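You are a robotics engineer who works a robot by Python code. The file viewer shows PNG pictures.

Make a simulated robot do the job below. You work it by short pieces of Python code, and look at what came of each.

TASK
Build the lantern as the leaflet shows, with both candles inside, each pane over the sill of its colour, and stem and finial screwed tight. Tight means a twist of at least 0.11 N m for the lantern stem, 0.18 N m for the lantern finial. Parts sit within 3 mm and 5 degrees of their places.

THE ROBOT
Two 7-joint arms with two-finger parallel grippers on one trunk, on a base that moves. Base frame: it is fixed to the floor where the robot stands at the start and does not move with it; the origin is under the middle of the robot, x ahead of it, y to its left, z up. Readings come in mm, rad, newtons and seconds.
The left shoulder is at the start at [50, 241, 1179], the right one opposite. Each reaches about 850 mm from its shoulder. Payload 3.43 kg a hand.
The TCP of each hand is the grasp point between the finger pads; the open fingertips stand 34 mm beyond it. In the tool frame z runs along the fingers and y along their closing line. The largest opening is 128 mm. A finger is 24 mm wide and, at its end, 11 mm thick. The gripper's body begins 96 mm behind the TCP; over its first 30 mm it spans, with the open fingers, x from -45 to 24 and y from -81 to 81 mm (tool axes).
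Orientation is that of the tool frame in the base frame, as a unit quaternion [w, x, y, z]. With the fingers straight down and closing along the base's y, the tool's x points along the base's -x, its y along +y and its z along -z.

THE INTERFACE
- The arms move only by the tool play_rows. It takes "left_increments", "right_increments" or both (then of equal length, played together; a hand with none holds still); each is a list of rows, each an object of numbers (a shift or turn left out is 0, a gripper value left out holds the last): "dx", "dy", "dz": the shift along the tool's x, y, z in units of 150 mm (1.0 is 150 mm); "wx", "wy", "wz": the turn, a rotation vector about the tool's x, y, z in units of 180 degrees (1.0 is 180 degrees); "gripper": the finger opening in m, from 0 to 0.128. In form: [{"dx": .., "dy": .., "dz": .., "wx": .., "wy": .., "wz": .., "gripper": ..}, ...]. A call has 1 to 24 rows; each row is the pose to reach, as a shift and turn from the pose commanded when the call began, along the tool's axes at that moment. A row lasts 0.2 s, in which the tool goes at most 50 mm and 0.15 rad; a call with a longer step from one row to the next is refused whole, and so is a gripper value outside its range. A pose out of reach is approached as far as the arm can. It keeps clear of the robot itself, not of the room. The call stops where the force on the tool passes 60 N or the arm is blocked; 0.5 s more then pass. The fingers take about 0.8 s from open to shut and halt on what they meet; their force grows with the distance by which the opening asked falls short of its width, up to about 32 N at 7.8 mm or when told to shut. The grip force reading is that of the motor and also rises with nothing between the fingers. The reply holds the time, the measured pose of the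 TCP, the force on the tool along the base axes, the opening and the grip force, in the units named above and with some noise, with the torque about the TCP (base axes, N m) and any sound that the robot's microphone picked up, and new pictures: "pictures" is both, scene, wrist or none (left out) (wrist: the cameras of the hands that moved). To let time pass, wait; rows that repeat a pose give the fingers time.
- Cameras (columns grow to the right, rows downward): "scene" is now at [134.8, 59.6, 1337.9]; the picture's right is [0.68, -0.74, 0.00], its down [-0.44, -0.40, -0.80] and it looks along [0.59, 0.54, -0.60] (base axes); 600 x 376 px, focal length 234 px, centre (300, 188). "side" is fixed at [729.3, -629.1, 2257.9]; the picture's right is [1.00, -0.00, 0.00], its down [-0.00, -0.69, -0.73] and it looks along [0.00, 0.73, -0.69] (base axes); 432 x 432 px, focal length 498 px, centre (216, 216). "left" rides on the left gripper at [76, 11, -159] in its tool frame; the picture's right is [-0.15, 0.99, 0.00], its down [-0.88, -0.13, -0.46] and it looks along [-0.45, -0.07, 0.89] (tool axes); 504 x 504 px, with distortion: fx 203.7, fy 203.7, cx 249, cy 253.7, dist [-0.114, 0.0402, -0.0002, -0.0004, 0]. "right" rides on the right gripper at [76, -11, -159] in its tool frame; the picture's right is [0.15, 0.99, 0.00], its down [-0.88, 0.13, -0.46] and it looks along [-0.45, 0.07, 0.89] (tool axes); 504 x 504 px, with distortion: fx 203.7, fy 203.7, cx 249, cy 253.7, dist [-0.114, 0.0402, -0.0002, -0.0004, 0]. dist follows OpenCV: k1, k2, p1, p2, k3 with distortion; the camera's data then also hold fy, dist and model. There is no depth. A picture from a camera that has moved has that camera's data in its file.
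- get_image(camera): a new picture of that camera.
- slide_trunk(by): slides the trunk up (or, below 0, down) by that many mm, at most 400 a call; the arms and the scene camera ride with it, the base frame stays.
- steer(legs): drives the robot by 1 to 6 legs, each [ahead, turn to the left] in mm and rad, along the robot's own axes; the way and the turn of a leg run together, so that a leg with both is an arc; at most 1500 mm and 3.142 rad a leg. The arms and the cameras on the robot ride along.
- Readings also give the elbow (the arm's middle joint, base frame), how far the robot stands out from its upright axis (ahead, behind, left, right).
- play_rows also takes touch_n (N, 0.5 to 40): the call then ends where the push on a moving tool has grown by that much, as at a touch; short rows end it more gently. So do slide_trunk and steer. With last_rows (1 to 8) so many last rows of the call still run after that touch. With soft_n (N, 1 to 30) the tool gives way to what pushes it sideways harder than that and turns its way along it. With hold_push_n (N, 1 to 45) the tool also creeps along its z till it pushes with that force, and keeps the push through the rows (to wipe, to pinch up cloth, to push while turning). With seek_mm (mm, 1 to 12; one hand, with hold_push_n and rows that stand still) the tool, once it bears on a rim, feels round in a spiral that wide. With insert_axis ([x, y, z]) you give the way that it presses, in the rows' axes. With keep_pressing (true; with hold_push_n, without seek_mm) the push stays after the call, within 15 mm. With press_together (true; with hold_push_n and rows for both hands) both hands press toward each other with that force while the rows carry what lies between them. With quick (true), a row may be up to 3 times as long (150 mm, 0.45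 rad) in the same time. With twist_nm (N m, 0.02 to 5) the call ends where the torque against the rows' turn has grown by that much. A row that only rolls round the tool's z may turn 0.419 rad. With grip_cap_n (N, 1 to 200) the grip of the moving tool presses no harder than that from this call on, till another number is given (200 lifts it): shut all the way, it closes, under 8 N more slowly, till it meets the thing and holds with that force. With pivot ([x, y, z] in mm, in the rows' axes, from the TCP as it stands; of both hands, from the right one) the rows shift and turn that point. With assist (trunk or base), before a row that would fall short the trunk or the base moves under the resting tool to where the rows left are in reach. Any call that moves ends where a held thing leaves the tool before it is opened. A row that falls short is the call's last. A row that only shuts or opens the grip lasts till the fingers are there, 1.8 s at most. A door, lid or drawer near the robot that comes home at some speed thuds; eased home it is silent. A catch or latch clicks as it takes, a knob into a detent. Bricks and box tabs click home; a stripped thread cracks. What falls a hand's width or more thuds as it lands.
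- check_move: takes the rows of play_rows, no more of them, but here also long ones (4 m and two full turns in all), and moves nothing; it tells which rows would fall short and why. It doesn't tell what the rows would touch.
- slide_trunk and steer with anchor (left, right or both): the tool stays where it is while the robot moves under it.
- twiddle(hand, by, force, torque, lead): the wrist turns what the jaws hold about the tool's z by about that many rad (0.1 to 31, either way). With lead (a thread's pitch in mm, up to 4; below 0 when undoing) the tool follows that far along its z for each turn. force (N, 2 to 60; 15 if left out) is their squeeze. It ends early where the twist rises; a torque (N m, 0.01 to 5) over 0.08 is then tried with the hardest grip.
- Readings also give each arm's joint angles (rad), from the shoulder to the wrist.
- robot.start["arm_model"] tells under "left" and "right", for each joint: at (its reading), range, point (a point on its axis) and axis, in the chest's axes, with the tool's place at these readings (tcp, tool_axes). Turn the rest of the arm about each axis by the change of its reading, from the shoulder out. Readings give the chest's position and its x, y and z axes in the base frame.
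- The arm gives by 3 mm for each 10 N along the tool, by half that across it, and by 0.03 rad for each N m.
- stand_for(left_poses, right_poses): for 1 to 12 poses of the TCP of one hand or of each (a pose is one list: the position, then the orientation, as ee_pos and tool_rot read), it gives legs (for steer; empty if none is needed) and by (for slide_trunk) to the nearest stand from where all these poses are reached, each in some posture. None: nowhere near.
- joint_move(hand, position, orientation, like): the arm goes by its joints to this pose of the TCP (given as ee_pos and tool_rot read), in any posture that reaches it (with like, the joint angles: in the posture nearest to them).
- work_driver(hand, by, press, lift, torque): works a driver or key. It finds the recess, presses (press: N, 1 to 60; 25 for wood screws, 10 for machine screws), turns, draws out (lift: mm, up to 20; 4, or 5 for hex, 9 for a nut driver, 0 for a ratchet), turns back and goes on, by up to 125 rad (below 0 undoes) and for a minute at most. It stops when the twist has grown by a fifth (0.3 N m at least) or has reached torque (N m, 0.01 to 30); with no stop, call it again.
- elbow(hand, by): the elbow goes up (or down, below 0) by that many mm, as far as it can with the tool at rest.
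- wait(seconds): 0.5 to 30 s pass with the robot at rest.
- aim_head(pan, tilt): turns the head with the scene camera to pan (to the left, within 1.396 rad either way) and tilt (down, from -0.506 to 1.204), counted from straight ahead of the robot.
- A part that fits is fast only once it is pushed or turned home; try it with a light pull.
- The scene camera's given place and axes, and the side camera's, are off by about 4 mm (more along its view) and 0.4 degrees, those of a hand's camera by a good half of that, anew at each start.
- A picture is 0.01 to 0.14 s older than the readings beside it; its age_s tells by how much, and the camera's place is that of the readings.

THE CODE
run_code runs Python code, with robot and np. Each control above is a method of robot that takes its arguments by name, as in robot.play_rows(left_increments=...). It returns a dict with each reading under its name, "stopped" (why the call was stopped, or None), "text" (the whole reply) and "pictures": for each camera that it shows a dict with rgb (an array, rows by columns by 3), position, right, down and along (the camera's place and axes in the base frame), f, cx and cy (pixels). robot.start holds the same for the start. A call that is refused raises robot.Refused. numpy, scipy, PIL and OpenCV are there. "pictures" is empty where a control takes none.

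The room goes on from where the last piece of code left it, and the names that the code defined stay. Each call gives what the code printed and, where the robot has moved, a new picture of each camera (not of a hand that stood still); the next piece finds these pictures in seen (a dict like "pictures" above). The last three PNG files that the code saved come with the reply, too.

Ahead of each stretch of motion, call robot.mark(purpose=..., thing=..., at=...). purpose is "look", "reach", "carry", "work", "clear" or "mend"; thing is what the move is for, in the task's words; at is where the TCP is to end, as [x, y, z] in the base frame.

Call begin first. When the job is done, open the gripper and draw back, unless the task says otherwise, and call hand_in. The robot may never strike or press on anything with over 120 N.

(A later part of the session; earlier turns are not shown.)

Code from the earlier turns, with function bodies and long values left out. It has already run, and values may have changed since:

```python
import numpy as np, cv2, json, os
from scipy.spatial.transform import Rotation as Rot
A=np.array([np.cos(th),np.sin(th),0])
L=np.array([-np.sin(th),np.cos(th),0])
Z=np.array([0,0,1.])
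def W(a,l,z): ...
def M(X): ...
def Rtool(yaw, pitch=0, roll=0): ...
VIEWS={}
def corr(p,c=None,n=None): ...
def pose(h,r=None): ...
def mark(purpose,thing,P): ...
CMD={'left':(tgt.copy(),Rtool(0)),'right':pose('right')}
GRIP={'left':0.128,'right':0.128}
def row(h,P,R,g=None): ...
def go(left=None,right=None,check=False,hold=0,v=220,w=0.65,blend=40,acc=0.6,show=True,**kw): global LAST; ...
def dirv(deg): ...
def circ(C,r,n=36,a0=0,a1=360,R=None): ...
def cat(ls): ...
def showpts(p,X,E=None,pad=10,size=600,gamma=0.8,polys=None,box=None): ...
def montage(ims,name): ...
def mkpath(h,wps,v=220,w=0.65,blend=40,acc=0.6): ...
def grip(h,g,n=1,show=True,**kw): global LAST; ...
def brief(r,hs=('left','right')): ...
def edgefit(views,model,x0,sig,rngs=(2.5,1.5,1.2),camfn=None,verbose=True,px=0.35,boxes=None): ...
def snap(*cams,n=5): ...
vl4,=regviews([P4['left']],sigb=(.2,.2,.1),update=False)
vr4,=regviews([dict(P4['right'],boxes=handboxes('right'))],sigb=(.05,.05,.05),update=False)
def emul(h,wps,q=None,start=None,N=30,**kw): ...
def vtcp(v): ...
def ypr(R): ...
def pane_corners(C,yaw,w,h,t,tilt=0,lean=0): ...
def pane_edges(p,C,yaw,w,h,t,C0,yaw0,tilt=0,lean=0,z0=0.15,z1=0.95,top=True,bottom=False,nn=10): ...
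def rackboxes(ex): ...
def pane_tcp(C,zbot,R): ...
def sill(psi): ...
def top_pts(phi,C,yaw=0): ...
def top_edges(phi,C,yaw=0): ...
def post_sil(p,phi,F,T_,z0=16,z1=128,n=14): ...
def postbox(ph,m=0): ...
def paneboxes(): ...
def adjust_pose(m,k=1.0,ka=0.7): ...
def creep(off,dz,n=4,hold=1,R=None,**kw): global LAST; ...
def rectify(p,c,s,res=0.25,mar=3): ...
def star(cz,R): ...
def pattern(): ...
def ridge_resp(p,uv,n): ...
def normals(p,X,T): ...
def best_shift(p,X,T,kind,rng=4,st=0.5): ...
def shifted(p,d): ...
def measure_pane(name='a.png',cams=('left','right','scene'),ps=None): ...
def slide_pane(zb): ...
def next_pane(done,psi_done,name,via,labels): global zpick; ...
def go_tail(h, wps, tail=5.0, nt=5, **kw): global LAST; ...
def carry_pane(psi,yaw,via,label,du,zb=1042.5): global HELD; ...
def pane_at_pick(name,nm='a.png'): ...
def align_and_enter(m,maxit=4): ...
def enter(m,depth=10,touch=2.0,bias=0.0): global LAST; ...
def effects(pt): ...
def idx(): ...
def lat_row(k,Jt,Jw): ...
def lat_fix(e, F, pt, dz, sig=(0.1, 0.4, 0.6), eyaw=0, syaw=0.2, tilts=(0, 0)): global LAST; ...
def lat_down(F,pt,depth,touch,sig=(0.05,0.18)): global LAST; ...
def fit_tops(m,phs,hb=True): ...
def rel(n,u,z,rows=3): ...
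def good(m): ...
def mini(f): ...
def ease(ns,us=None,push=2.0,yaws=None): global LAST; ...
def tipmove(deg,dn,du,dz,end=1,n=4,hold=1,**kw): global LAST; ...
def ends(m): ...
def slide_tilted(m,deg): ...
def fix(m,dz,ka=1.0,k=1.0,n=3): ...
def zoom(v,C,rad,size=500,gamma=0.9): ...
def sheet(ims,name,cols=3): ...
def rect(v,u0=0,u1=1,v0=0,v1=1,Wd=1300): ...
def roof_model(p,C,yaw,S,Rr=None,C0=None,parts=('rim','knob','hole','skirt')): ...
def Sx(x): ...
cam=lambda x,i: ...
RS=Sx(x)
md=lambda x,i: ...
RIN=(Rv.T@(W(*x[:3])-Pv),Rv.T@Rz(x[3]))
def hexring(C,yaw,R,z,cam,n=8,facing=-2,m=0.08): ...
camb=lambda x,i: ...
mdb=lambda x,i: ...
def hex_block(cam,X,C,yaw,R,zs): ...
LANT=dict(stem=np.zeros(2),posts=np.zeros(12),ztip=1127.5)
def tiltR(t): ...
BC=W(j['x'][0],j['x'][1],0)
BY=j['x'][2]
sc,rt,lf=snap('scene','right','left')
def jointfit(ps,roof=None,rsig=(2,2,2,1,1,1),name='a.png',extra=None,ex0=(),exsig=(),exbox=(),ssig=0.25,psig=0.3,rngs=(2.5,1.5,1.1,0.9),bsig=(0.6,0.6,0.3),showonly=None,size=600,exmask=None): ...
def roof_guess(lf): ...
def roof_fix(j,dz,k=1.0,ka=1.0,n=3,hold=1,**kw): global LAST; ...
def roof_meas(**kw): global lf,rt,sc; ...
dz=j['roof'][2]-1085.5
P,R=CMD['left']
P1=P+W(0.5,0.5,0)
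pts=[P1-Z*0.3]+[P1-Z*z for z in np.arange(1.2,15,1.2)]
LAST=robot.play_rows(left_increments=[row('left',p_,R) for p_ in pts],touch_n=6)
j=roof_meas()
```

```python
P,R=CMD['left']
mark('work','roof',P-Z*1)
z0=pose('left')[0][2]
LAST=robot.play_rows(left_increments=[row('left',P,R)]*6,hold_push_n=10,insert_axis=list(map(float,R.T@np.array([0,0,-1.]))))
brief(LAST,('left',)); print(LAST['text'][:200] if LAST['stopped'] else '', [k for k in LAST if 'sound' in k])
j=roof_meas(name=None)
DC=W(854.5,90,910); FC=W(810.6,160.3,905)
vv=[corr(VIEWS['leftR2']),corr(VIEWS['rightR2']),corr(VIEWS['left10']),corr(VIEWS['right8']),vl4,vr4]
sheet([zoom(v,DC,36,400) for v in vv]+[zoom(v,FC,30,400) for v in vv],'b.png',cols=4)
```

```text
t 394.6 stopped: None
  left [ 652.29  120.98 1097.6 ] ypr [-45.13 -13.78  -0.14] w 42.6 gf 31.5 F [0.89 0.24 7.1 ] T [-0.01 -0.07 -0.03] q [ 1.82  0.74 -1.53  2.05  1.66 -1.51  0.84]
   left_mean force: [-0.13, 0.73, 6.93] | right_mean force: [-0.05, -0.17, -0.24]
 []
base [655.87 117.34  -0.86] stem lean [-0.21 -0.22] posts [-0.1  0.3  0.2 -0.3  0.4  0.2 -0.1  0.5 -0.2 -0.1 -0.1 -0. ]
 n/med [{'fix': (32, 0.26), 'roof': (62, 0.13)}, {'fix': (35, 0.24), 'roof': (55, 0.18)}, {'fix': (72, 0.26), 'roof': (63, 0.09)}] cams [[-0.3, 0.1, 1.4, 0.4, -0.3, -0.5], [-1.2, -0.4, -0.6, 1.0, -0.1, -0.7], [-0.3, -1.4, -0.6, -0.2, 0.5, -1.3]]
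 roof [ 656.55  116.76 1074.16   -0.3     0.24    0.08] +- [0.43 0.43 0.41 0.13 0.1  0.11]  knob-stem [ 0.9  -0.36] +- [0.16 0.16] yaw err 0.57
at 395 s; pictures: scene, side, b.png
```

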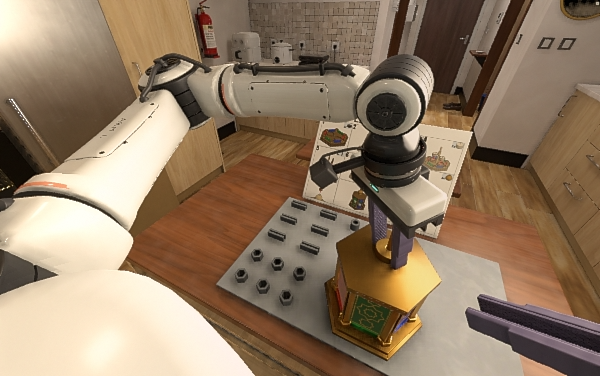

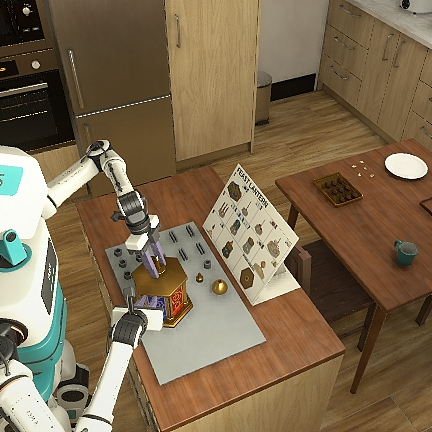

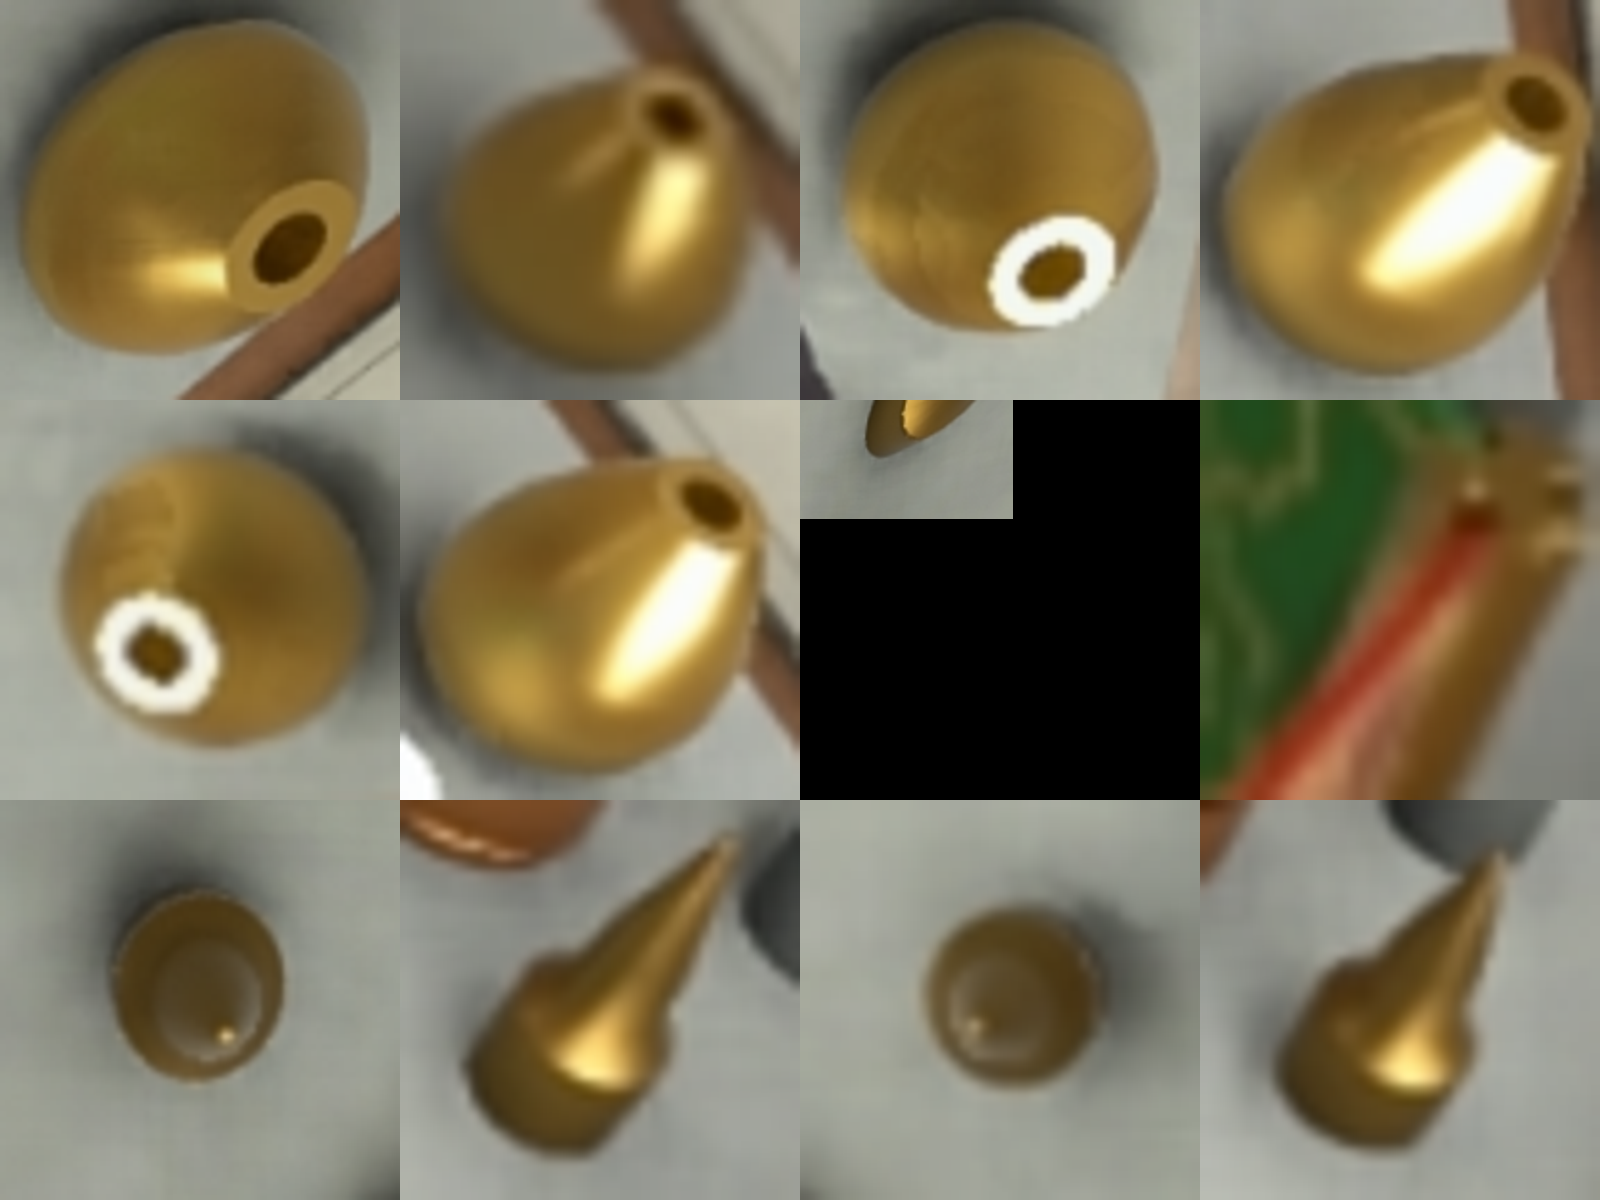

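```python
from scipy.interpolate import CubicSpline
def revsil(p,C,zs,r,dr,ok=None,Rr=None):
    Rr=np.eye(3) if Rr is None else Rr
    c=Rr.T@(p['position']-C); D=np.hypot(c[0],c[1]); az=np.arctan2(c[1],c[0])
    k=(r+dr*(c[2]-zs))/D
    if ok is None: return np.abs(k)<0.97
    k=np.clip(k[ok],-1,1); ph=np.concatenate([az+np.arccos(k),az-np.arccos(k)]); r2=np.tile(r[ok],2); z2=np.tile(zs[ok],2)
    X=np.stack([r2*np.cos(ph),r2*np.sin(ph),z2],1); T=np.stack([-np.sin(ph),np.cos(ph),0*ph],1)
    # use the meridian where the parallel is seen end-on
    Tm=np.stack([np.tile(dr[ok],2)*np.cos(ph),np.tile(dr[ok],2)*np.sin(ph),1+0*ph],1); Tm/=np.linalg.norm(Tm,axis=1,keepdims=True)
    vdir=X-c; vdir/=np.linalg.norm(vdir,axis=1,keepdims=True)
    use=np.abs((T*vdir).sum(1))>np.abs((Tm*vdir).sum(1)); T[use]=Tm[use]
    return C+X@Rr.T,T@Rr.T
def dome_model(p,C,S,C0=None,S0=None,Rr=None,top=True):
    C0=C if C0 is None else C0; S0=S if S0 is None else S0
    ts=np.linspace(0.04,0.96,30)
    def prof(S):
        cs=CubicSpline(np.linspace(0,1,len(S['r'])),S['r']); return ts*S['h'],cs(ts),cs(ts,1)/S['h']
    ok=revsil(p,C0,*prof(S0))
    ls=[revsil(p,C,*prof(S),ok=ok,Rr=Rr)]
    if top:
        R_=np.eye(3) if Rr is None else Rr
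        for rr,nn in ((S['r'][-1],16),(S['rh'],10)):
            X,T=circ(Z*S['h'],rr,nn); ls.append((C+X@R_.T,T@R_.T))
    return cat(ls)
pv=[VIEWS['leftR2'],VIEWS['rightR2'],VIEWS['left10'],VIEWS['right8'],VIEWS['left4'],VIEWS['right4']]
vs=[corr(p) for p in pv]
DS0=dict(h=47.6,r=[20,26.5,26,21.5,15,10],rh=5.2); DC0=W(854.5,90,887.4)
Sx=lambda x: dict(h=x[2],r=x[3:9],rh=x[9])
md=lambda x,i: dome_model(vs[i],W(x[0],x[1],887.4),Sx(x),DC0,DS0)
cam=lambda x,i: corr(vs[i],np.zeros(6),x[10+6*i:16+6*i])
x,E=edgefit(vs,md,[854.5,90,47.6]+DS0['r']+[5.2]+[0]*36,[3,3,3]+[4]*6+[1]+[1,1,1,1.5,1.5,1.5]*6,(3,2,1.2,1.0),cam,10)
print(x[10:].reshape(-1,6).round(1))
DS=Sx(x); DC=W(x[0],x[1],887.4)
montage([showpts(cam(x,i),md(x,i)[0],E[i],5,280) for i in range(6)],'a.png')
```

```text
fit [854.77  89.27  47.57  17.82  26.22  27.08  23.98  17.82  10.04   5.24] +- [0.64 0.49 0.69 1.44 0.3  0.14 0.15 0.18 0.11 0.12] n/med [(77, 0.15), (80, 0.23), (76, 0.15), (83, 0.14), (52, 0.12), (80, 0.14)]
[[ 0.1 -0.2  0.   0.   0.  -0.1]
 [-0.6 -0.5 -0.1  0.6 -0.6 -0.4]
 [ 0.1  1.   0.9 -0.6 -0.3  0. ]
 [-0.3  0.7  0.5 -0.4 -0.4  0.3]
 [ 0.5  0.8  0.4 -0.6  0.4 -0.2]
 [-0.6 -0.6 -0.   0.4 -0.3 -0.4]]
at 395 s; pictures: a.png
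```

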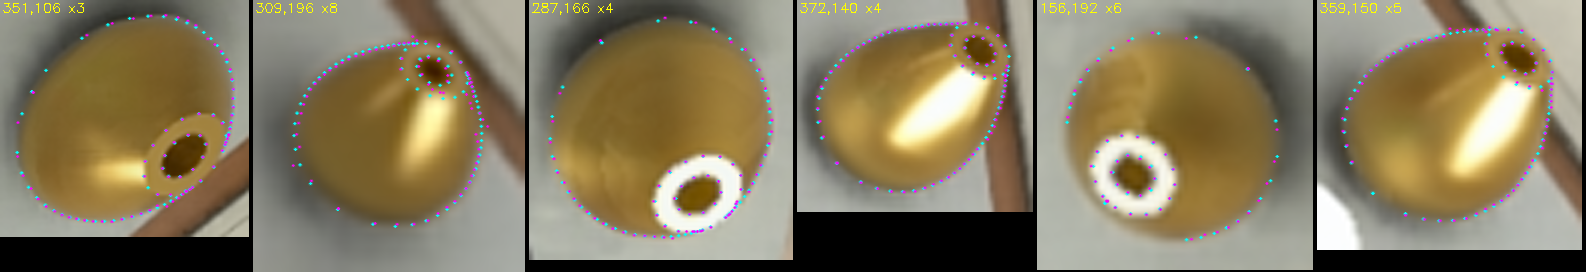

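```python
def fin_model(p,C,S,C0=None,S0=None,Rr=None,parts=('cyl','cone','bot','top')):
    C0=C if C0 is None else C0; S0=S if S0 is None else S0
    R_=np.eye(3) if Rr is None else Rr
    ls=[]
    def cyl(S):
        t=np.linspace(0.15,0.85,5); return t*S['h0'],S['r0']+(S['r0b']-S['r0'])*(1-t),np.full(5,(S['r0']-S['r0b'])/S['h0'])
    def cone(S):
        t=np.linspace(0.25,0.92,10); return S['h1']+t*(S['h2']-S['h1']),S['r1']+(S['r2']-S['r1'])*t,np.full(10,(S['r2']-S['r1'])/(S['h2']-S['h1']))
    c=M(p['position']-C0); az=np.degrees(np.arctan2(c[1],c[0])); D=np.hypot(c[0],c[1])
    if 'cyl' in parts and D>30: ls.append(revsil(p,C,*cyl(S),ok=revsil(p,C0,*cyl(S0)),Rr=Rr))
    if 'cone' in parts and D/c[2]>0.6: ls.append(revsil(p,C,*cone(S),ok=revsil(p,C0,*cone(S0)),Rr=Rr))
    if 'bot' in parts:
        X,T=circ(np.zeros(3),S['r0b'],10,az-70,az+70); ls.append((C+X@R_.T,T@R_.T))
    if 'top' in parts and D/c[2]<0.35:
        X,T=circ(Z*S['h0'],S['r0'],10,az+105,az+255); ls.append((C+X@R_.T,T@R_.T))
    return cat(ls)
pv=[VIEWS['left10'],VIEWS['right8'],VIEWS['left4'],VIEWS['right4'],VIEWS['right10'],VIEWS['left9']]
vs=[corr(p) for p in pv]
FS0=dict(r0=12,r0b=12,h0=14,r1=8.5,h1=19,r2=1.0,h2=44); FC0=W(810.6,160.3,887.4)
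Sx=lambda x: dict(r0=x[2],r0b=x[3],h0=x[4],r1=x[5],h1=19,r2=x[6],h2=44)
md=lambda x,i: fin_model(vs[i],W(x[0],x[1],887.4),Sx(x),FC0,FS0)
cam=lambda x,i: corr(vs[i],np.zeros(6),x[7+6*i:13+6*i])
x,E=edgefit(vs,md,[810.6,160.3,12,12,14,8.5,1.0]+[0]*36,[3,3,2,2,3,3,2]+[1,1,1,1.5,1.5,1.5]*6,(2.5,2,1.2,1.0),cam,7)
print(x[7:].reshape(-1,6).round(1))
FS=Sx(x); FC=W(x[0],x[1],887.4)
montage([showpts(cam(x,i),md(x,i)[0],E[i],8,300) for i in range(6)],'a.png')
```

```text
fit [811.29 160.3   12.69  12.7   14.26   9.08   0.59] +- [0.53 0.53 0.16 0.22 1.7  0.37 0.32] n/med [(30, 0.12), (40, 0.1), (30, 0.11), (36, 0.12), (5, 0.02), (39, 0.11)]
[[ 0.8  0.5  0.3 -0.2  0.3  0.2]
 [-0.2  0.9  0.7 -0.8 -0.5  0.3]
 [ 1.1  1.1  0.6 -0.9  0.8  0.2]
 [-1.1 -0.4  0.2  0.2 -0.8 -0.5]
 [-0.4  0.1  0.4 -0.2 -0.5 -0.1]
 [-0.9 -0.1  0.9  0.  -0.7 -0.2]]
at 395 s; pictures: a.png
```

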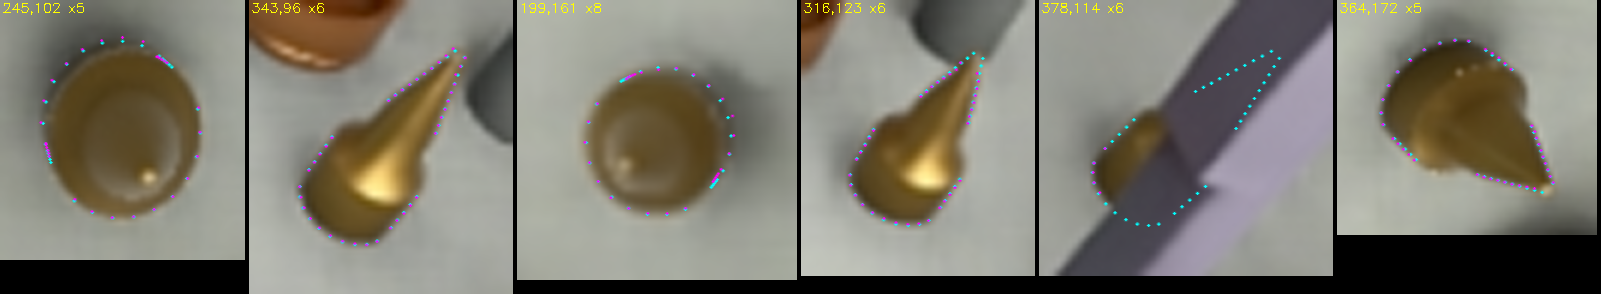

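```python
def handpts(P,R,w):
    pts=[]
    for xx in (-45,24):
        for yy in np.linspace(-81,81,9):
            for zz in (-96,-126,-170): pts.append([xx,yy,zz])
    for xx in np.linspace(-45,24,4):
        for yy in (-81,81): pts.append([xx,yy,-96])
    for s in (-1,1):
        for zz in np.linspace(-90,34,6):
            for xx in (-12,12):
                for o_ in (0,11 if zz>0 else 20): pts.append([xx,s*(w/2+o_),zz])
    for dx in (-24,24):
        for dy in (-24,24):
            for dz in (-30,22): pts.append([76+dx,11+dy,-159+dz])
    return P+np.array(pts)@R.T
def lant_clear(X,stem=True,top=1127.5):
    Q=X-BC; hexd=np.max([Q@dirv(BY+60*k) for k in range(6)],0); r=np.hypot(Q[:,0],Q[:,1])
    zroof=np.where(r<22,1074,1041+np.clip(78.4-hexd,0,60)*0.34)
    d1=np.hypot(np.maximum(hexd-78.4,0),np.maximum(X[:,2]-zroof,0))
    d2=np.hypot(np.maximum(r-5,0),np.maximum(X[:,2]-top,0))
    return d1.min(),d2.min()
P,R=CMD['left']; P=pose('left')[0]
for yaw,pitch in [(-65,-13),(-65,-15),(-55,-13),(-75,-15),(-90,-15)]:
    Rg=Rtool(yaw,pitch); tip=DC*[1,1,0]+Z*893.5+dirv(yaw)*9.5*np.tan(np.radians(-pitch)); g=tip-Rg@np.array([0,0,34.])
    lw=[(P+Z*22+dirv(-45)*5,R,0.066),(P+Z*28+dirv(-45)*45,R,0.07),(W(825,85,1110),Rg,0.076),(g+Z*70,Rg,0.076),(g,Rg,0.076)]
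    o=emul('left',lw,N=30,blend=[10,25,35,20])
    f,dur=mkpath('left',lw,blend=[10,25,35,20])
    cl=np.array([lant_clear(handpts(*f(u)[:2],66)) for u in np.linspace(0.3,1,40)])
    print(yaw,pitch,round(max(a[3] for a in o),1),o[-1][0].round(2),round(min(a[1][2] for a in o)),cl.min(0).round(),cl[-1].round())
```

```text
-65 -13 0.0 [ 1.45  0.44 -1.61  1.07  1.57 -1.22 -0.21] 1195 [23. 41.] [23. 92.]
-65 -15 0.0 [ 1.45  0.47 -1.6   1.12  1.56 -1.19 -0.2 ] 1193 [21. 40.] [21. 90.]
-55 -13 0.0 [ 1.47  0.45 -1.63  1.12  1.53 -1.21  0.01] 1198 [22. 42.] [22. 91.]
-75 -15 0.0 [ 1.43  0.46 -1.57  1.05  1.61 -1.22 -0.44] 1190 [26. 40.] [26. 99.]
-90 -15 0.0 [ 1.42  0.41 -1.54  0.93  1.66 -1.28 -0.79] 1187 [37. 40.] [ 39. 113.]
at 395 s; pictures: none, as the robot has not moved
```

```python
P=pose('left')[0]; R=CMD['left'][1]
CMD['left']=(P-Z*3.0,R)
mark('clear','roof',P+Z*28+dirv(-45)*45)
LAST=robot.play_rows(left_increments=[row('left',P-Z*0.5,R),row('left',P-Z*0.5,R,0.062),row('left',P-Z*0.5,R,0.062)])
CMD['left']=(P-Z*0.5,R); GRIP['left']=0.062
brief(LAST,('left',))
yaw,pitch=-85,-14
Rg=Rtool(yaw,pitch); tip=DC*[1,1,0]+Z*893+dirv(yaw)*9.5*np.tan(np.radians(-pitch)); g=tip-Rg@np.array([0,0,34.])
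lw=[(P+Z*22+dirv(-45)*4,R,0.066),(P+Z*28+dirv(-45)*45,R,0.07),(W(835,90,1105),Rg,0.076),(g+Z*70,Rg,0.076),(g,Rg,0.076)]
mark('reach','dome',g)
go(left=lw,v=170,blend=[10,22,35,20],hold=1)
sc,rt,lf=snap('scene','right','left')
def dome_pick(lf,C0):
    v=corr(lf); md=lambda x,i: dome_model(v,W(*x),DS,C0)
    x,E=edgefit([v],md,list(M(C0)),[3,3,2],(4,2.5,1.5,1.0))
    Pv,Rv=vtcp(v); tipv=Pv+Rv@np.array([0,0,34.]); Cw=W(*x)+Z*15.5
    print('dome belly minus tip centre (tool axes)',Rv.T@(Cw-tipv),'mat',M(Cw-tipv))
    montage([showpts(v,md(x,0)[0],E[0],30,600)],'b.png')
    return W(*x),Pv,Rv
Cd,Pv,Rv=dome_pick(lf,DC)
VIEWS['leftD']=lf
j=jointfit([rt,sc],roof=[656.2,117,1073.8,-0.35,0,0],rsig=(1.5,1.5,1,1,0.5,0.5),ssig=0.5)
```

```text
t 395.7 stopped: None
  left [ 651.45  120.83 1096.2 ] ypr [-45.09 -13.15  -0.5 ] w 61.4 gf 0.1 F [-1.04  0.6   2.4 ] T [-0.02  0.01 -0.01] q [ 1.82  0.73 -1.52  2.05  1.66 -1.51  0.84]
   left_mean force: [0.0, 0.28, 2.54] | right_mean force: [0.14, 0.25, 0.18]
t 399.2 stopped: None
  left [856.46  94.76 925.3 ] ypr [-85.31 -14.05   0.03] w 75.7 gf 0.0 F [0.43 0.9  2.7 ] T [ 0.03 -0.06  0.05] q [ 1.42  0.41 -1.54  0.95  1.63 -1.27 -0.68]
fit [855.11  91.96 886.41] +- [0.11 0.6  0.6 ] n/med [(76, 0.14)]
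dome belly minus tip centre (tool axes) [  1.7    0.29 -12.21] mat [-0.07  4.62 11.43]
base [655.85 117.18  -0.86] stem lean [-0.1  -0.54] posts [-0.1  0.3  0.2 -0.2  0.5  0.2 -0.1  0.4 -0.2 -0.1 -0.  -0. ]
 n/med [{'fix': (41, 0.15), 'roof': (74, 0.2)}, {'fix': (86, 0.22), 'roof': (89, 0.11)}] cams [[-1.0, -0.0, -0.6, 0.9, -0.2, -0.8], [0.1, -1.1, -0.2, -0.4, 0.6, -1.2]]
 roof [ 656.44  116.54 1074.01   -0.34    0.18   -0.01] +- [0.47 0.46 0.45 0.17 0.11 0.11]  knob-stem [ 0.7 -0.1] +- [0.23 0.17] yaw err 0.52
at 399 s; pictures: scene, left, side, b.png, a.png
```

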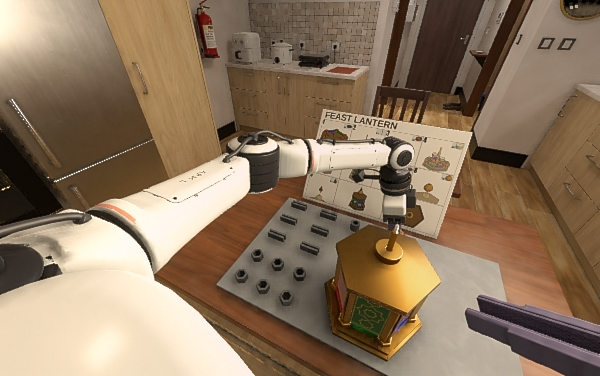

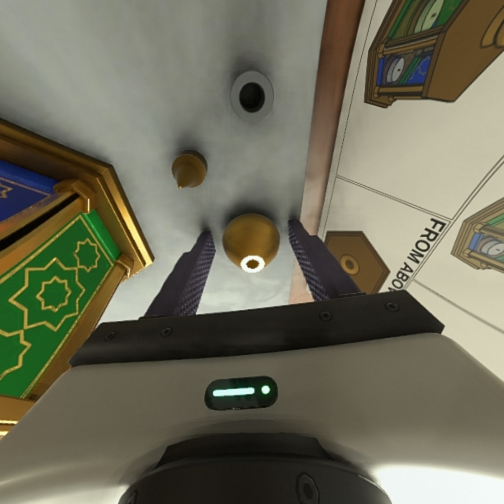

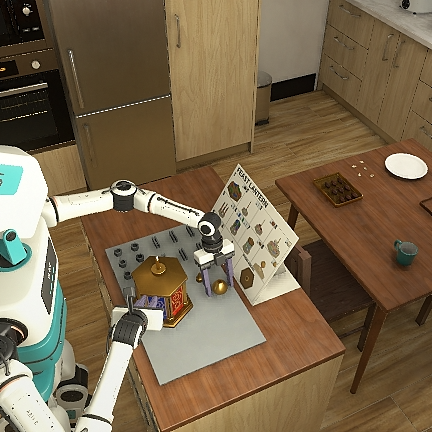

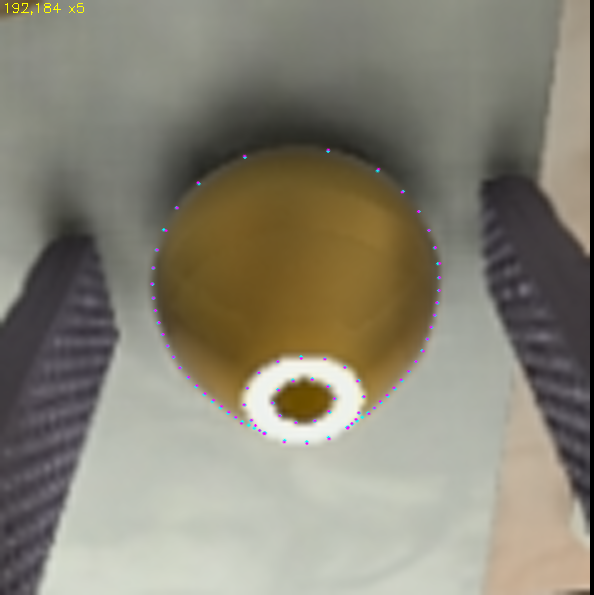

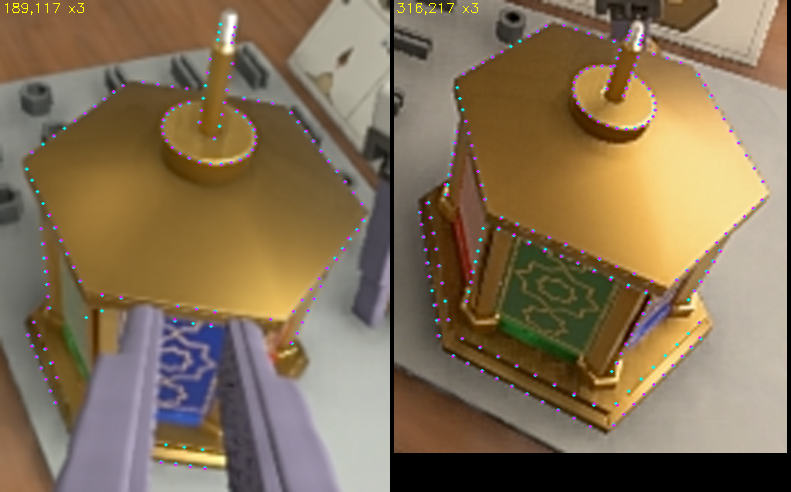

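```python
ROOF=j['roof'].copy(); LANT['stem']=j['x'][3:5].copy(); jR=j
P,R=CMD['left']; P1=P+Z*2+L*2
LAST=robot.play_rows(left_increments=[row('left',P1,R,0.068),row('left',P1,R,0.062),row('left',P1,R,0.0),row('left',P1,R,0.0)])
CMD['left']=(P1,R); GRIP['left']=0.0
brief(LAST,('left',))
lf,=snap('left'); VIEWS['leftD2']=lf
Cd,Pv,Rv=dome_pick(lf,Cd)
DIN=(Rv.T@(Cd-Pv),Rv.T)
```

```text
t 401.5 stopped: None
  left [855.12  96.6  926.4 ] ypr [-85.32 -14.15   0.09] w 54.4 gf 32.0 F [ 0.82 -0.61 -0.1 ] T [0.02 0.01 0.01] q [ 1.42  0.42 -1.54  0.97  1.62 -1.27 -0.68]
   left_mean force: [-0.08, 0.21, -0.16] | right_mean force: [0.0, 0.12, 0.09]
fit [854.64  91.01 888.75] +- [0.13 0.62 0.63] n/med [(69, 0.22)]
dome belly minus tip centre (tool axes) [  0.06  -0.09 -10.95] mat [-0.31  2.71 10.61]
at 402 s; pictures: scene, left, side, b.png
```

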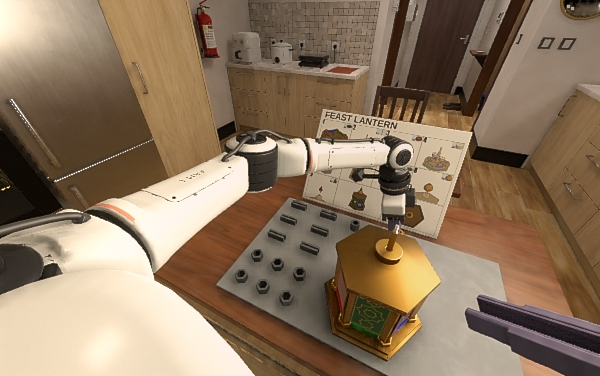

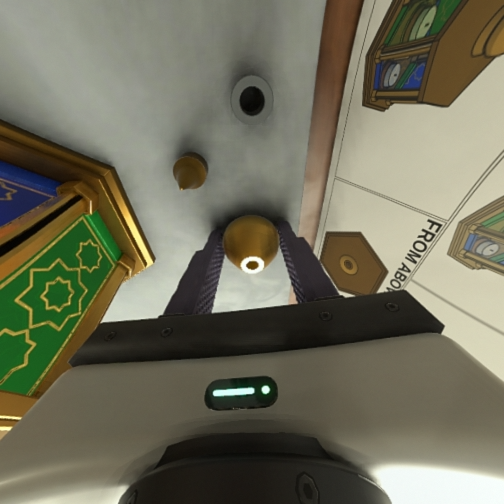

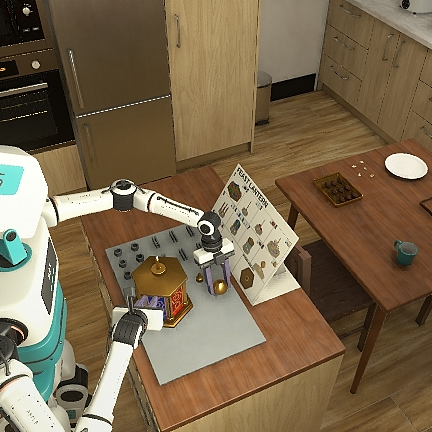

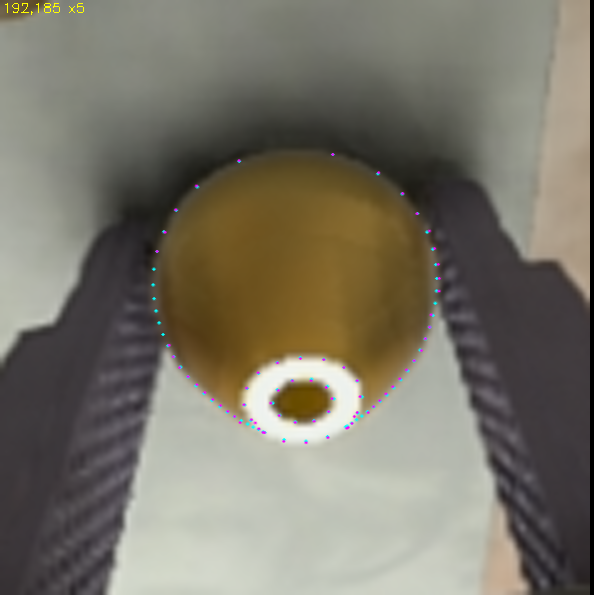

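```python
P,R=CMD['left']
ST=W(*jR['stem'],0)
d=(ST-W(854.7,90.5,0))*[1,1,0]; dn=np.linalg.norm(d)
up=1131.5-887.4
lw=[(P+Z*125,R),(P+d*(1-80/dn)+Z*(up+12),R),(P+d+Z*(up+12),R),(P+d+Z*up,R)]
o=emul('left',lw,N=20); print(max(a[3] for a in o),min(a[1][2] for a in o),o[-1][0])
f,dur=mkpath('left',lw,blend=[50,35,9])
print(np.array([lant_clear(handpts(*f(u)[:2],55)) for u in np.linspace(0,0.7,40)]).min(0))
mark('carry','dome',P+d+Z*(1074-887.4))
go_tail('left',lw,v=170,blend=[50,35,9])
def dome_meas(name='a.png',**kw):
    global sc,rt,lf
    sc,rt,lf=snap('scene','right','left')
    Pv,Rv=vtcp(corr(lf)); C0=Pv+Rv@DIN[0]; Rr=Rv@DIN[1]; tv=np.cross(Z,Rr[:,2])
    e0=list(M(C0))+[np.degrees(tv@A),np.degrees(tv@L)]
    ex=lambda v,e: dome_model(v,W(*e[:3]),DS,C0,Rr=tiltR(e[3:5]))
    def exmask(t,v,X):
        if t=='ex': return np.zeros(len(X),bool)
        oc=np.zeros(len(X),bool)
        for zc,rad in ((16,29),(30,23),(42,14)):
            c=C0+Z*zc-v['position']; dd=X-v['position']; ln=np.linalg.norm(dd,axis=1); dd=dd/ln[:,None]
            tt=dd@c; oc|=(np.linalg.norm(c-dd*tt[:,None],axis=1)<rad)&(ln>tt-rad)
        if t=='stem': oc=np.where(X[:,2]>C0[2]+DS['h']+1.5,False,oc)
        return oc
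    j=jointfit([lf,rt,sc],roof=ROOF,rsig=(0.4,0.4,0.4,0.2,0.15,0.15),ssig=0.15,bsig=(0.4,0.4,0.2),extra=ex,ex0=e0,exsig=(2,2,2,1,1),exmask=exmask,name=name,showonly=['ex','roof','stem'],**kw)
    j['doff']=j['ex'][:2]-j['stem']; print('guess',np.round(e0,2),'dome foot - stem',j['doff'].round(2),'z',round(j['ex'][2],1))
    return j
j=dome_meas()
```

```text
4.906347755204498e-13 1190.5449523468965 [ 1.85  0.74 -1.36  1.86  1.89 -1.64  0.01]
[34.7  35.76]
t 405.8 stopped: None
  left [ 654.46  123.94 1170.1 ] ypr [-85.3  -14.11  -0.07] w 54.4 gf 31.9 F [-0.39 -0.37 -0.7 ] T [0.   0.01 0.02] q [ 1.85  0.74 -1.36  1.86  1.89 -1.64  0.01]
base [655.82 116.97  -0.48] stem lean [-0.13 -0.42] posts [-0.1  0.3  0.2 -0.2  0.6  0.1 -0.2  0.2 -0.2 -0.1 -0.1 -0. ]
 n/med [{'fix': (47, 0.15), 'roof': (59, 0.23), 'ex': (66, 0.16)}, {'fix': (37, 0.16), 'roof': (71, 0.23), 'ex': (55, 0.15)}, {'fix': (74, 0.27), 'roof': (84, 0.13), 'ex': (40, 0.16)}] cams [[0.3, 0.6, 0.1, 2.0, -0.8, -1.1], [-1.4, -0.4, -0.5, 0.5, 0.1, -1.2], [0.1, -0.9, -0.1, 0.5, 0.4, 0.2]]
 roof [ 656.41  116.84 1073.88   -0.43    0.19    0.03] +- [0.26 0.26 0.28 0.12 0.08 0.08]  knob-stem [0.72 0.3 ] +- [0.15 0.16] yaw err 0.05
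 extra [ 655.05  115.53 1132.01   -0.42   -0.18] +- [0.29 0.29 0.31 0.22 0.19]
guess [ 654.89  117.42 1133.09   -0.03   -0.04] dome foot - stem [-0.64 -1.01] z 1132.0
at 406 s; pictures: scene, left, side, a.png
```

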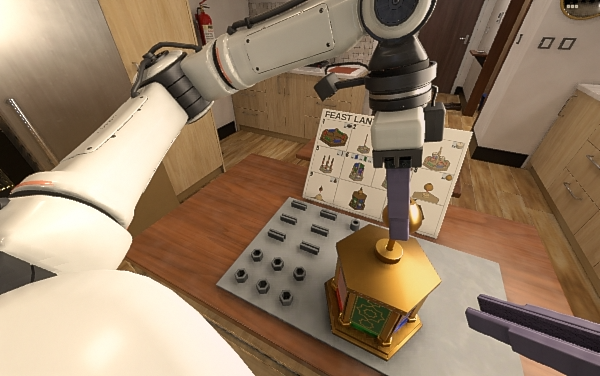

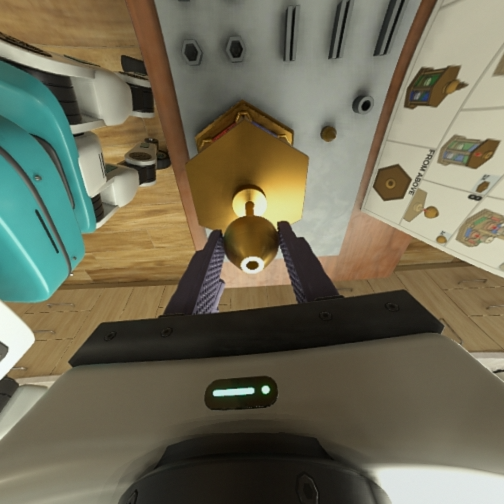

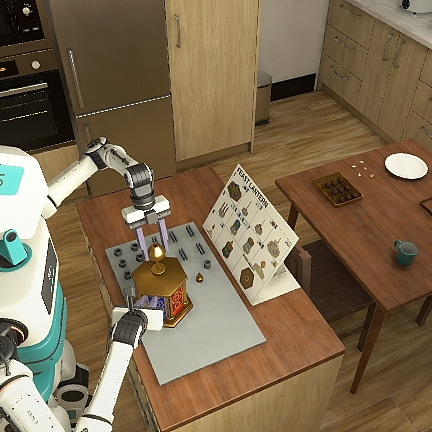

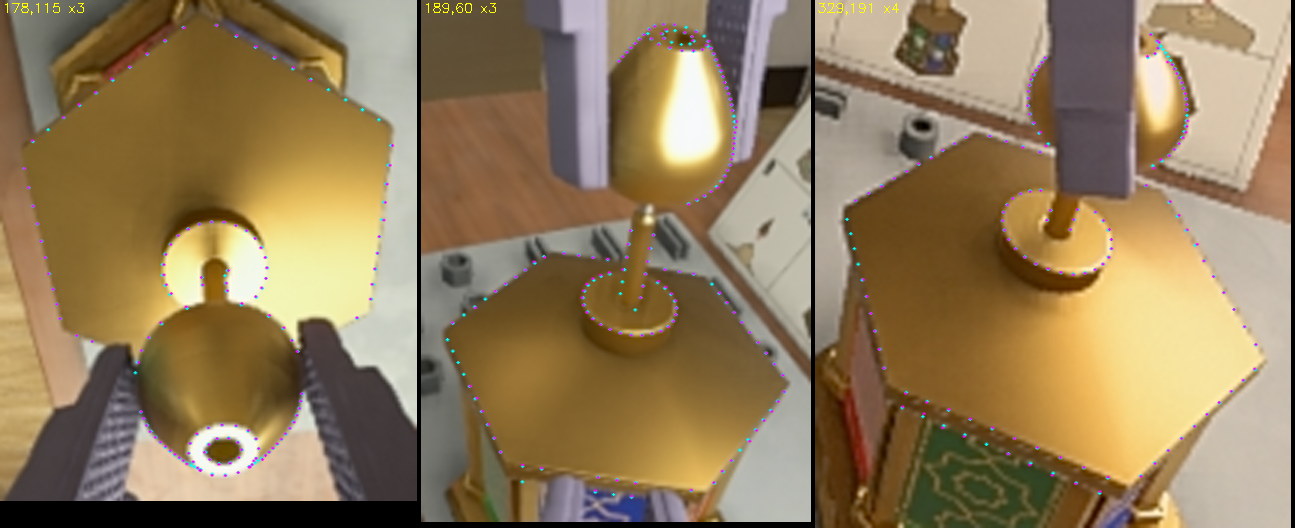

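```python
P,R=CMD['left']
sh=W(0.75,1.2,0)
z=j['ex'][2]
pts=[P+sh*0.6-Z*1.0,P+sh-Z*2.0]+[P+sh-Z*d_ for d_ in list(np.arange(4.5,22,3.0))+list(np.arange(24,z-1074-4,4.6))+list(np.arange(z-1074-3,z-1074+5,1.5))]
print(len(pts))
LAST=robot.play_rows(left_increments=[row('left',p_,R) for p_ in pts[:24]],touch_n=5)
CMD['left']=(pose('left')[0],R) if LAST['stopped'] else (pts[:24][-1],R)
brief(LAST,('left',))
j=dome_meas()
```

```text
21
t 410.7 stopped: stopped in row 21 (left hand): the force on the tool changed by as much as was asked; the commanded pose now lies on the row's line, as far along as the tool got
  left [ 656.11  125.81 1111.8 ] ypr [-85.3  -14.11  -0.07] w 54.4 gf 32.2 F [1.02 0.52 0.7 ] T [-0.01  0.04  0.01] q [ 1.76  0.78 -1.43  1.95  1.8  -1.53  0.01]
   stopped in row 21 (left hand): the force on the tool changed by as much as was asked; the commanded pose now lies on the row's line, as far along as the tool got
base [655.86 117.12  -0.68] stem lean [-0.17 -0.5 ] posts [ 0.   0.4  0.2 -0.3  0.6  0.1 -0.1  0.5 -0.2 -0.1 -0.1 -0. ]
 n/med [{'fix': (48, 0.18), 'roof': (35, 0.15), 'ex': (62, 0.16)}, {'fix': (29, 0.19), 'roof': (41, 0.17), 'ex': (56, 0.12)}, {'fix': (70, 0.29), 'roof': (56, 0.13), 'ex': (35, 0.23)}] cams [[0.4, 0.6, 0.1, 1.6, -0.4, -0.6], [-1.1, -0.2, -0.6, 0.8, -0.5, -0.7], [-0.2, -1.1, -0.4, -0.1, 0.4, -1.2]]
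 roof [ 656.36  116.73 1073.92   -0.4     0.18    0.06] +- [0.26 0.26 0.28 0.11 0.1  0.1 ]  knob-stem [0.67 0.12] +- [0.2 0.2] yaw err 0.28
 extra [ 656.01  116.66 1072.75   -1.01    0.04] +- [0.29 0.3  0.3  0.25 0.2 ]
guess [ 655.77  119.26 1074.09   -0.11    0.05] dome foot - stem [0.32 0.04] z 1072.7
at 411 s; pictures: scene, left, side, a.png
```

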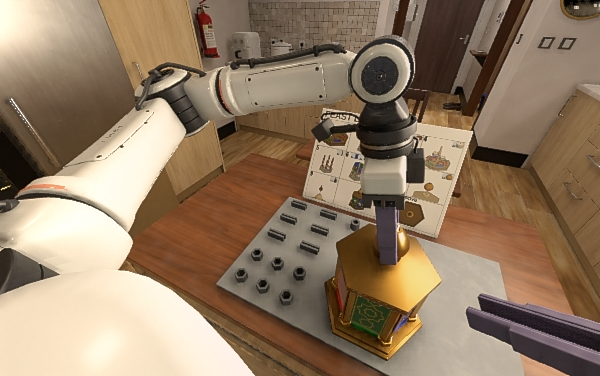

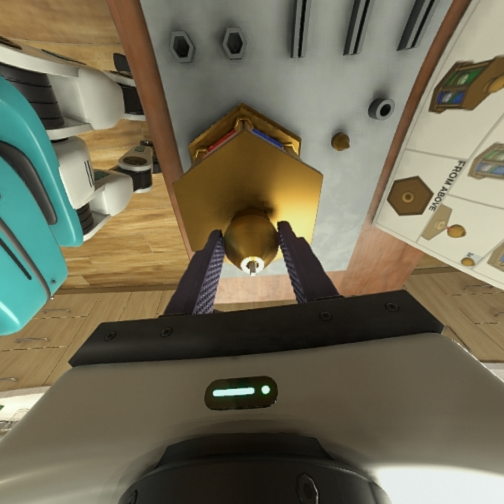

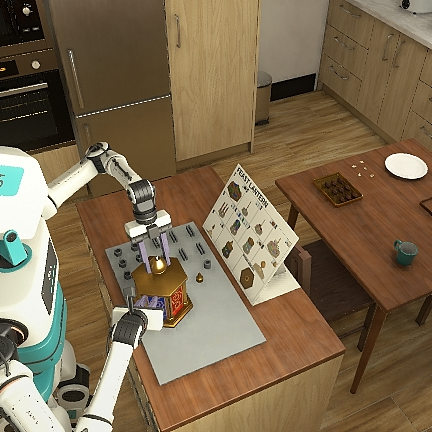

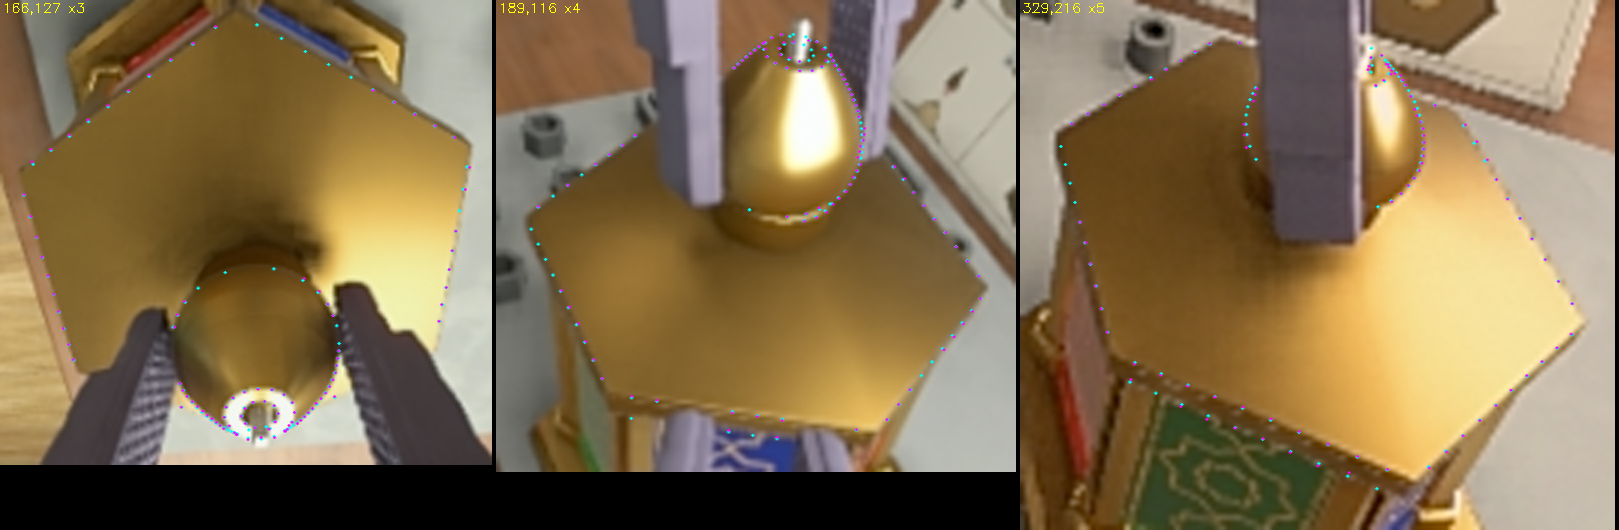

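```python
jD=j
Pr,Rr_=vtcp(j['views'][1]); print('right by vision',M(Pr),ypr(Rr_),'reading',M(pose('right')[0]),'CMD',M(CMD['right'][0]))
Pl,Rl_=vtcp(j['views'][0]); print('left by vision',M(Pl),ypr(Rl_),'reading',M(pose('left')[0]),'CMD',M(CMD['left'][0]))
RCn=W(ROOF[0],ROOF[1],0); nn=dirv(ROOF[3]+240)
RW=Rtool(-120.4,55)
cor=RCn+nn*60+Z*(1074-RS['hr']+(78.4-60)*0.34)
print('corner',M(cor),'tool x',M(RW[:,0]))
PR_press=cor-RW@np.array([-12,0,34.])
print(M(PR_press))
o=emul('right',[(PR_press+Z*5,RW)],N=8); print(o[-1])
P=pose('left')[0]; R=CMD['left'][1]
for yaw in (-25,-15,-5):
    Rg=Rtool(yaw,0); g=FC*[1,1,0]+Z*(889.8+34)
    lw=[(P+Z*25-L*8,R,0.072),(P+Z*58-L*0+A*5,R,0.072),(W(815,150,1150),Rtool(yaw-8,-2),0.05),(g+Z*80,Rg,0.046),(g,Rg,0.046)]
    o=emul('left',lw,N=30,blend=[10,15,45,20])
    f,dur=mkpath('left',lw,blend=[10,15,45,20])
    cl=np.array([lant_clear(handpts(*f(u)[:2],f(u)[2]*1000)) for u in np.linspace(0.25,1,60)])
    print(yaw,round(max(a[3] for a in o),1),o[-1][0].round(2),round(min(a[1][2] for a in o)),cl.min(0).round(),cl[-1].round())
    top=BC+Z*(1130+2.4+34)
    o=emul('left',[(g+Z*130,Rg),(top+Z*12+A*60,Rg),(top+Z*12,Rg),(top,Rg)],q=o[-1][0],start=(g,Rg),N=20)
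    print('    ',round(max(a[3] for a in o),1),o[-1][0].round(2),round(min(a[0][5] for a in o),2))
```

```text
right by vision [ 574.93  -19.6  1107.56] [-120.42   54.82   -0.11] reading [ 575.55  -20.73 1108.7 ] CMD [ 574.44  -20.67 1100.  ]
left by vision [ 655.71  124.6  1112.09] [-85.27 -14.11  -0.09] reading [ 656.11  125.81 1111.8 ] CMD [ 656.11  125.81 1111.8 ]
corner [ 626.13   64.75 1047.38] tool x [0.29 0.49 0.82]
[ 615.52   46.67 1076.71]
(array([ 1.4 ,  0.75, -1.43,  2.14, -1.71,  0.7 ,  0.06]), array([ 358.7 , -374.07, 1192.48]), array([ 517.74, -120.15, 1217.01]), np.float64(3.765876499528531e-13))
-25 0.0 [ 1.52  0.54 -1.72  1.24  1.59 -1.39  0.57] 1213 [21.  5.] [21. 90.]
     0.0 [ 1.95  0.55 -1.51  1.7   1.93 -1.78  1.07] -1.81
-15 0.0 [ 1.53  0.54 -1.73  1.24  1.59 -1.39  0.74] 1215 [19.  4.] [19. 74.]
     0.0 [ 1.96  0.55 -1.52  1.7   1.94 -1.77  1.24] -1.81
-5 0.0 [ 1.53  0.54 -1.74  1.24  1.6  -1.38  0.92] 1216 [14.  3.] [14. 62.]
     0.0 [ 1.97  0.55 -1.53  1.7   1.95 -1.77  1.41] -1.8
at 411 s; pictures: none, as the robot has not moved
```

```python
CMD['right']=(Pr.copy(),CMD['right'][1])
P=pose('left')[0]; R=CMD['left'][1]; CMD['left']=(P,R)
yaw=-25
Rg=Rtool(yaw,0); g=FC*[1,1,0]+Z*(890.8+34)
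lw=[(P+Z*28+L*58,R,0.072),(W(735,190,1145),Rtool(-62,-9),0.06),(W(815,165,1120),Rtool(-30,-1),0.046),(g+Z*70,Rg,0.046),(g,Rg,0.046)]
bl=[18,35,45,20]
f,dur=mkpath('left',lw,blend=bl)
def dome_clear(X):
    Q=X-BC; return (np.hypot(np.hypot(Q[:,0],Q[:,1]),np.maximum(Q[:,2]-1100,0))-27.5).min()
print([round(dome_clear(handpts(*f(u)[:2],72))) for u in np.linspace(0,0.5,16)])
print(np.array([lant_clear(handpts(*f(u)[:2],f(u)[2]*1000)) for u in np.linspace(0.1,1,60)]).min(0))
o=emul('left',lw,N=30,blend=bl); print(round(max(a[3] for a in o),1),round(min(a[1][2] for a in o)))
mark('clear','dome',P+Z*28+L*58)
grip('left',0.072,show=False)
mark('reach','finial',g)
go(left=lw,right=[(PR_press+Z*6,RW,0.02)],v=170,blend=bl,hold=1)
sc,rt,lf=snap('scene','right','left')
def fin_pick(lf,C0):
    v=corr(lf); md=lambda x,i: fin_model(v,W(*x),FS,C0)
    x,E=edgefit([v],md,list(M(C0)),[3,3,1],(4,2.5,1.5,1.0))
    Pv,Rv=vtcp(v); tipv=Pv+Rv@np.array([0,0,34.]); Cw=W(*x)
    print('finial foot minus tip centre (tool axes)',Rv.T@(Cw-tipv),'mat',M(Cw-tipv),ypr(Rv))
    montage([showpts(v,md(x,0)[0],E[0],30,600)],'b.png')
    return Cw,Pv,Rv
Cf,Pv,Rv=fin_pick(lf,FC)
```

```text
[8, 8, 7, 6, 11, 20, 21, 17, 13, 14, 19, 28, 36, 44, 50, 57]
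[21.4 28.9]
0.0 1210
t 416.9 stopped: None
  left [810.74 158.71 925.7 ] ypr [-25.2   -0.11   0.34] w 46.5 gf 0.0 F [-0.12 -0.49 -0.4 ] T [ 0.01 -0.   -0.02] q [ 1.48  0.54 -1.66  1.24  1.54 -1.42  0.57]
  right [ 617.01   45.3  1084.7 ] ypr [-120.25   54.8     0.12] w 20.2 gf 0.1 F [-0.63  0.07  0.1 ] T [-0.02  0.03  0.03] q [ 1.39  0.75 -1.41  2.13 -1.7   0.71  0.04]
fit [809.53 158.96 887.24] +- [0.43 0.38 0.98] n/med [(19, 0.13)]
finial foot minus tip centre (tool axes) [1.26 0.8  4.03] mat [-0.78  1.27 -4.03] [-25.34  -0.17   0.2 ]
at 417 s; pictures: scene, right, left, side, b.png
```

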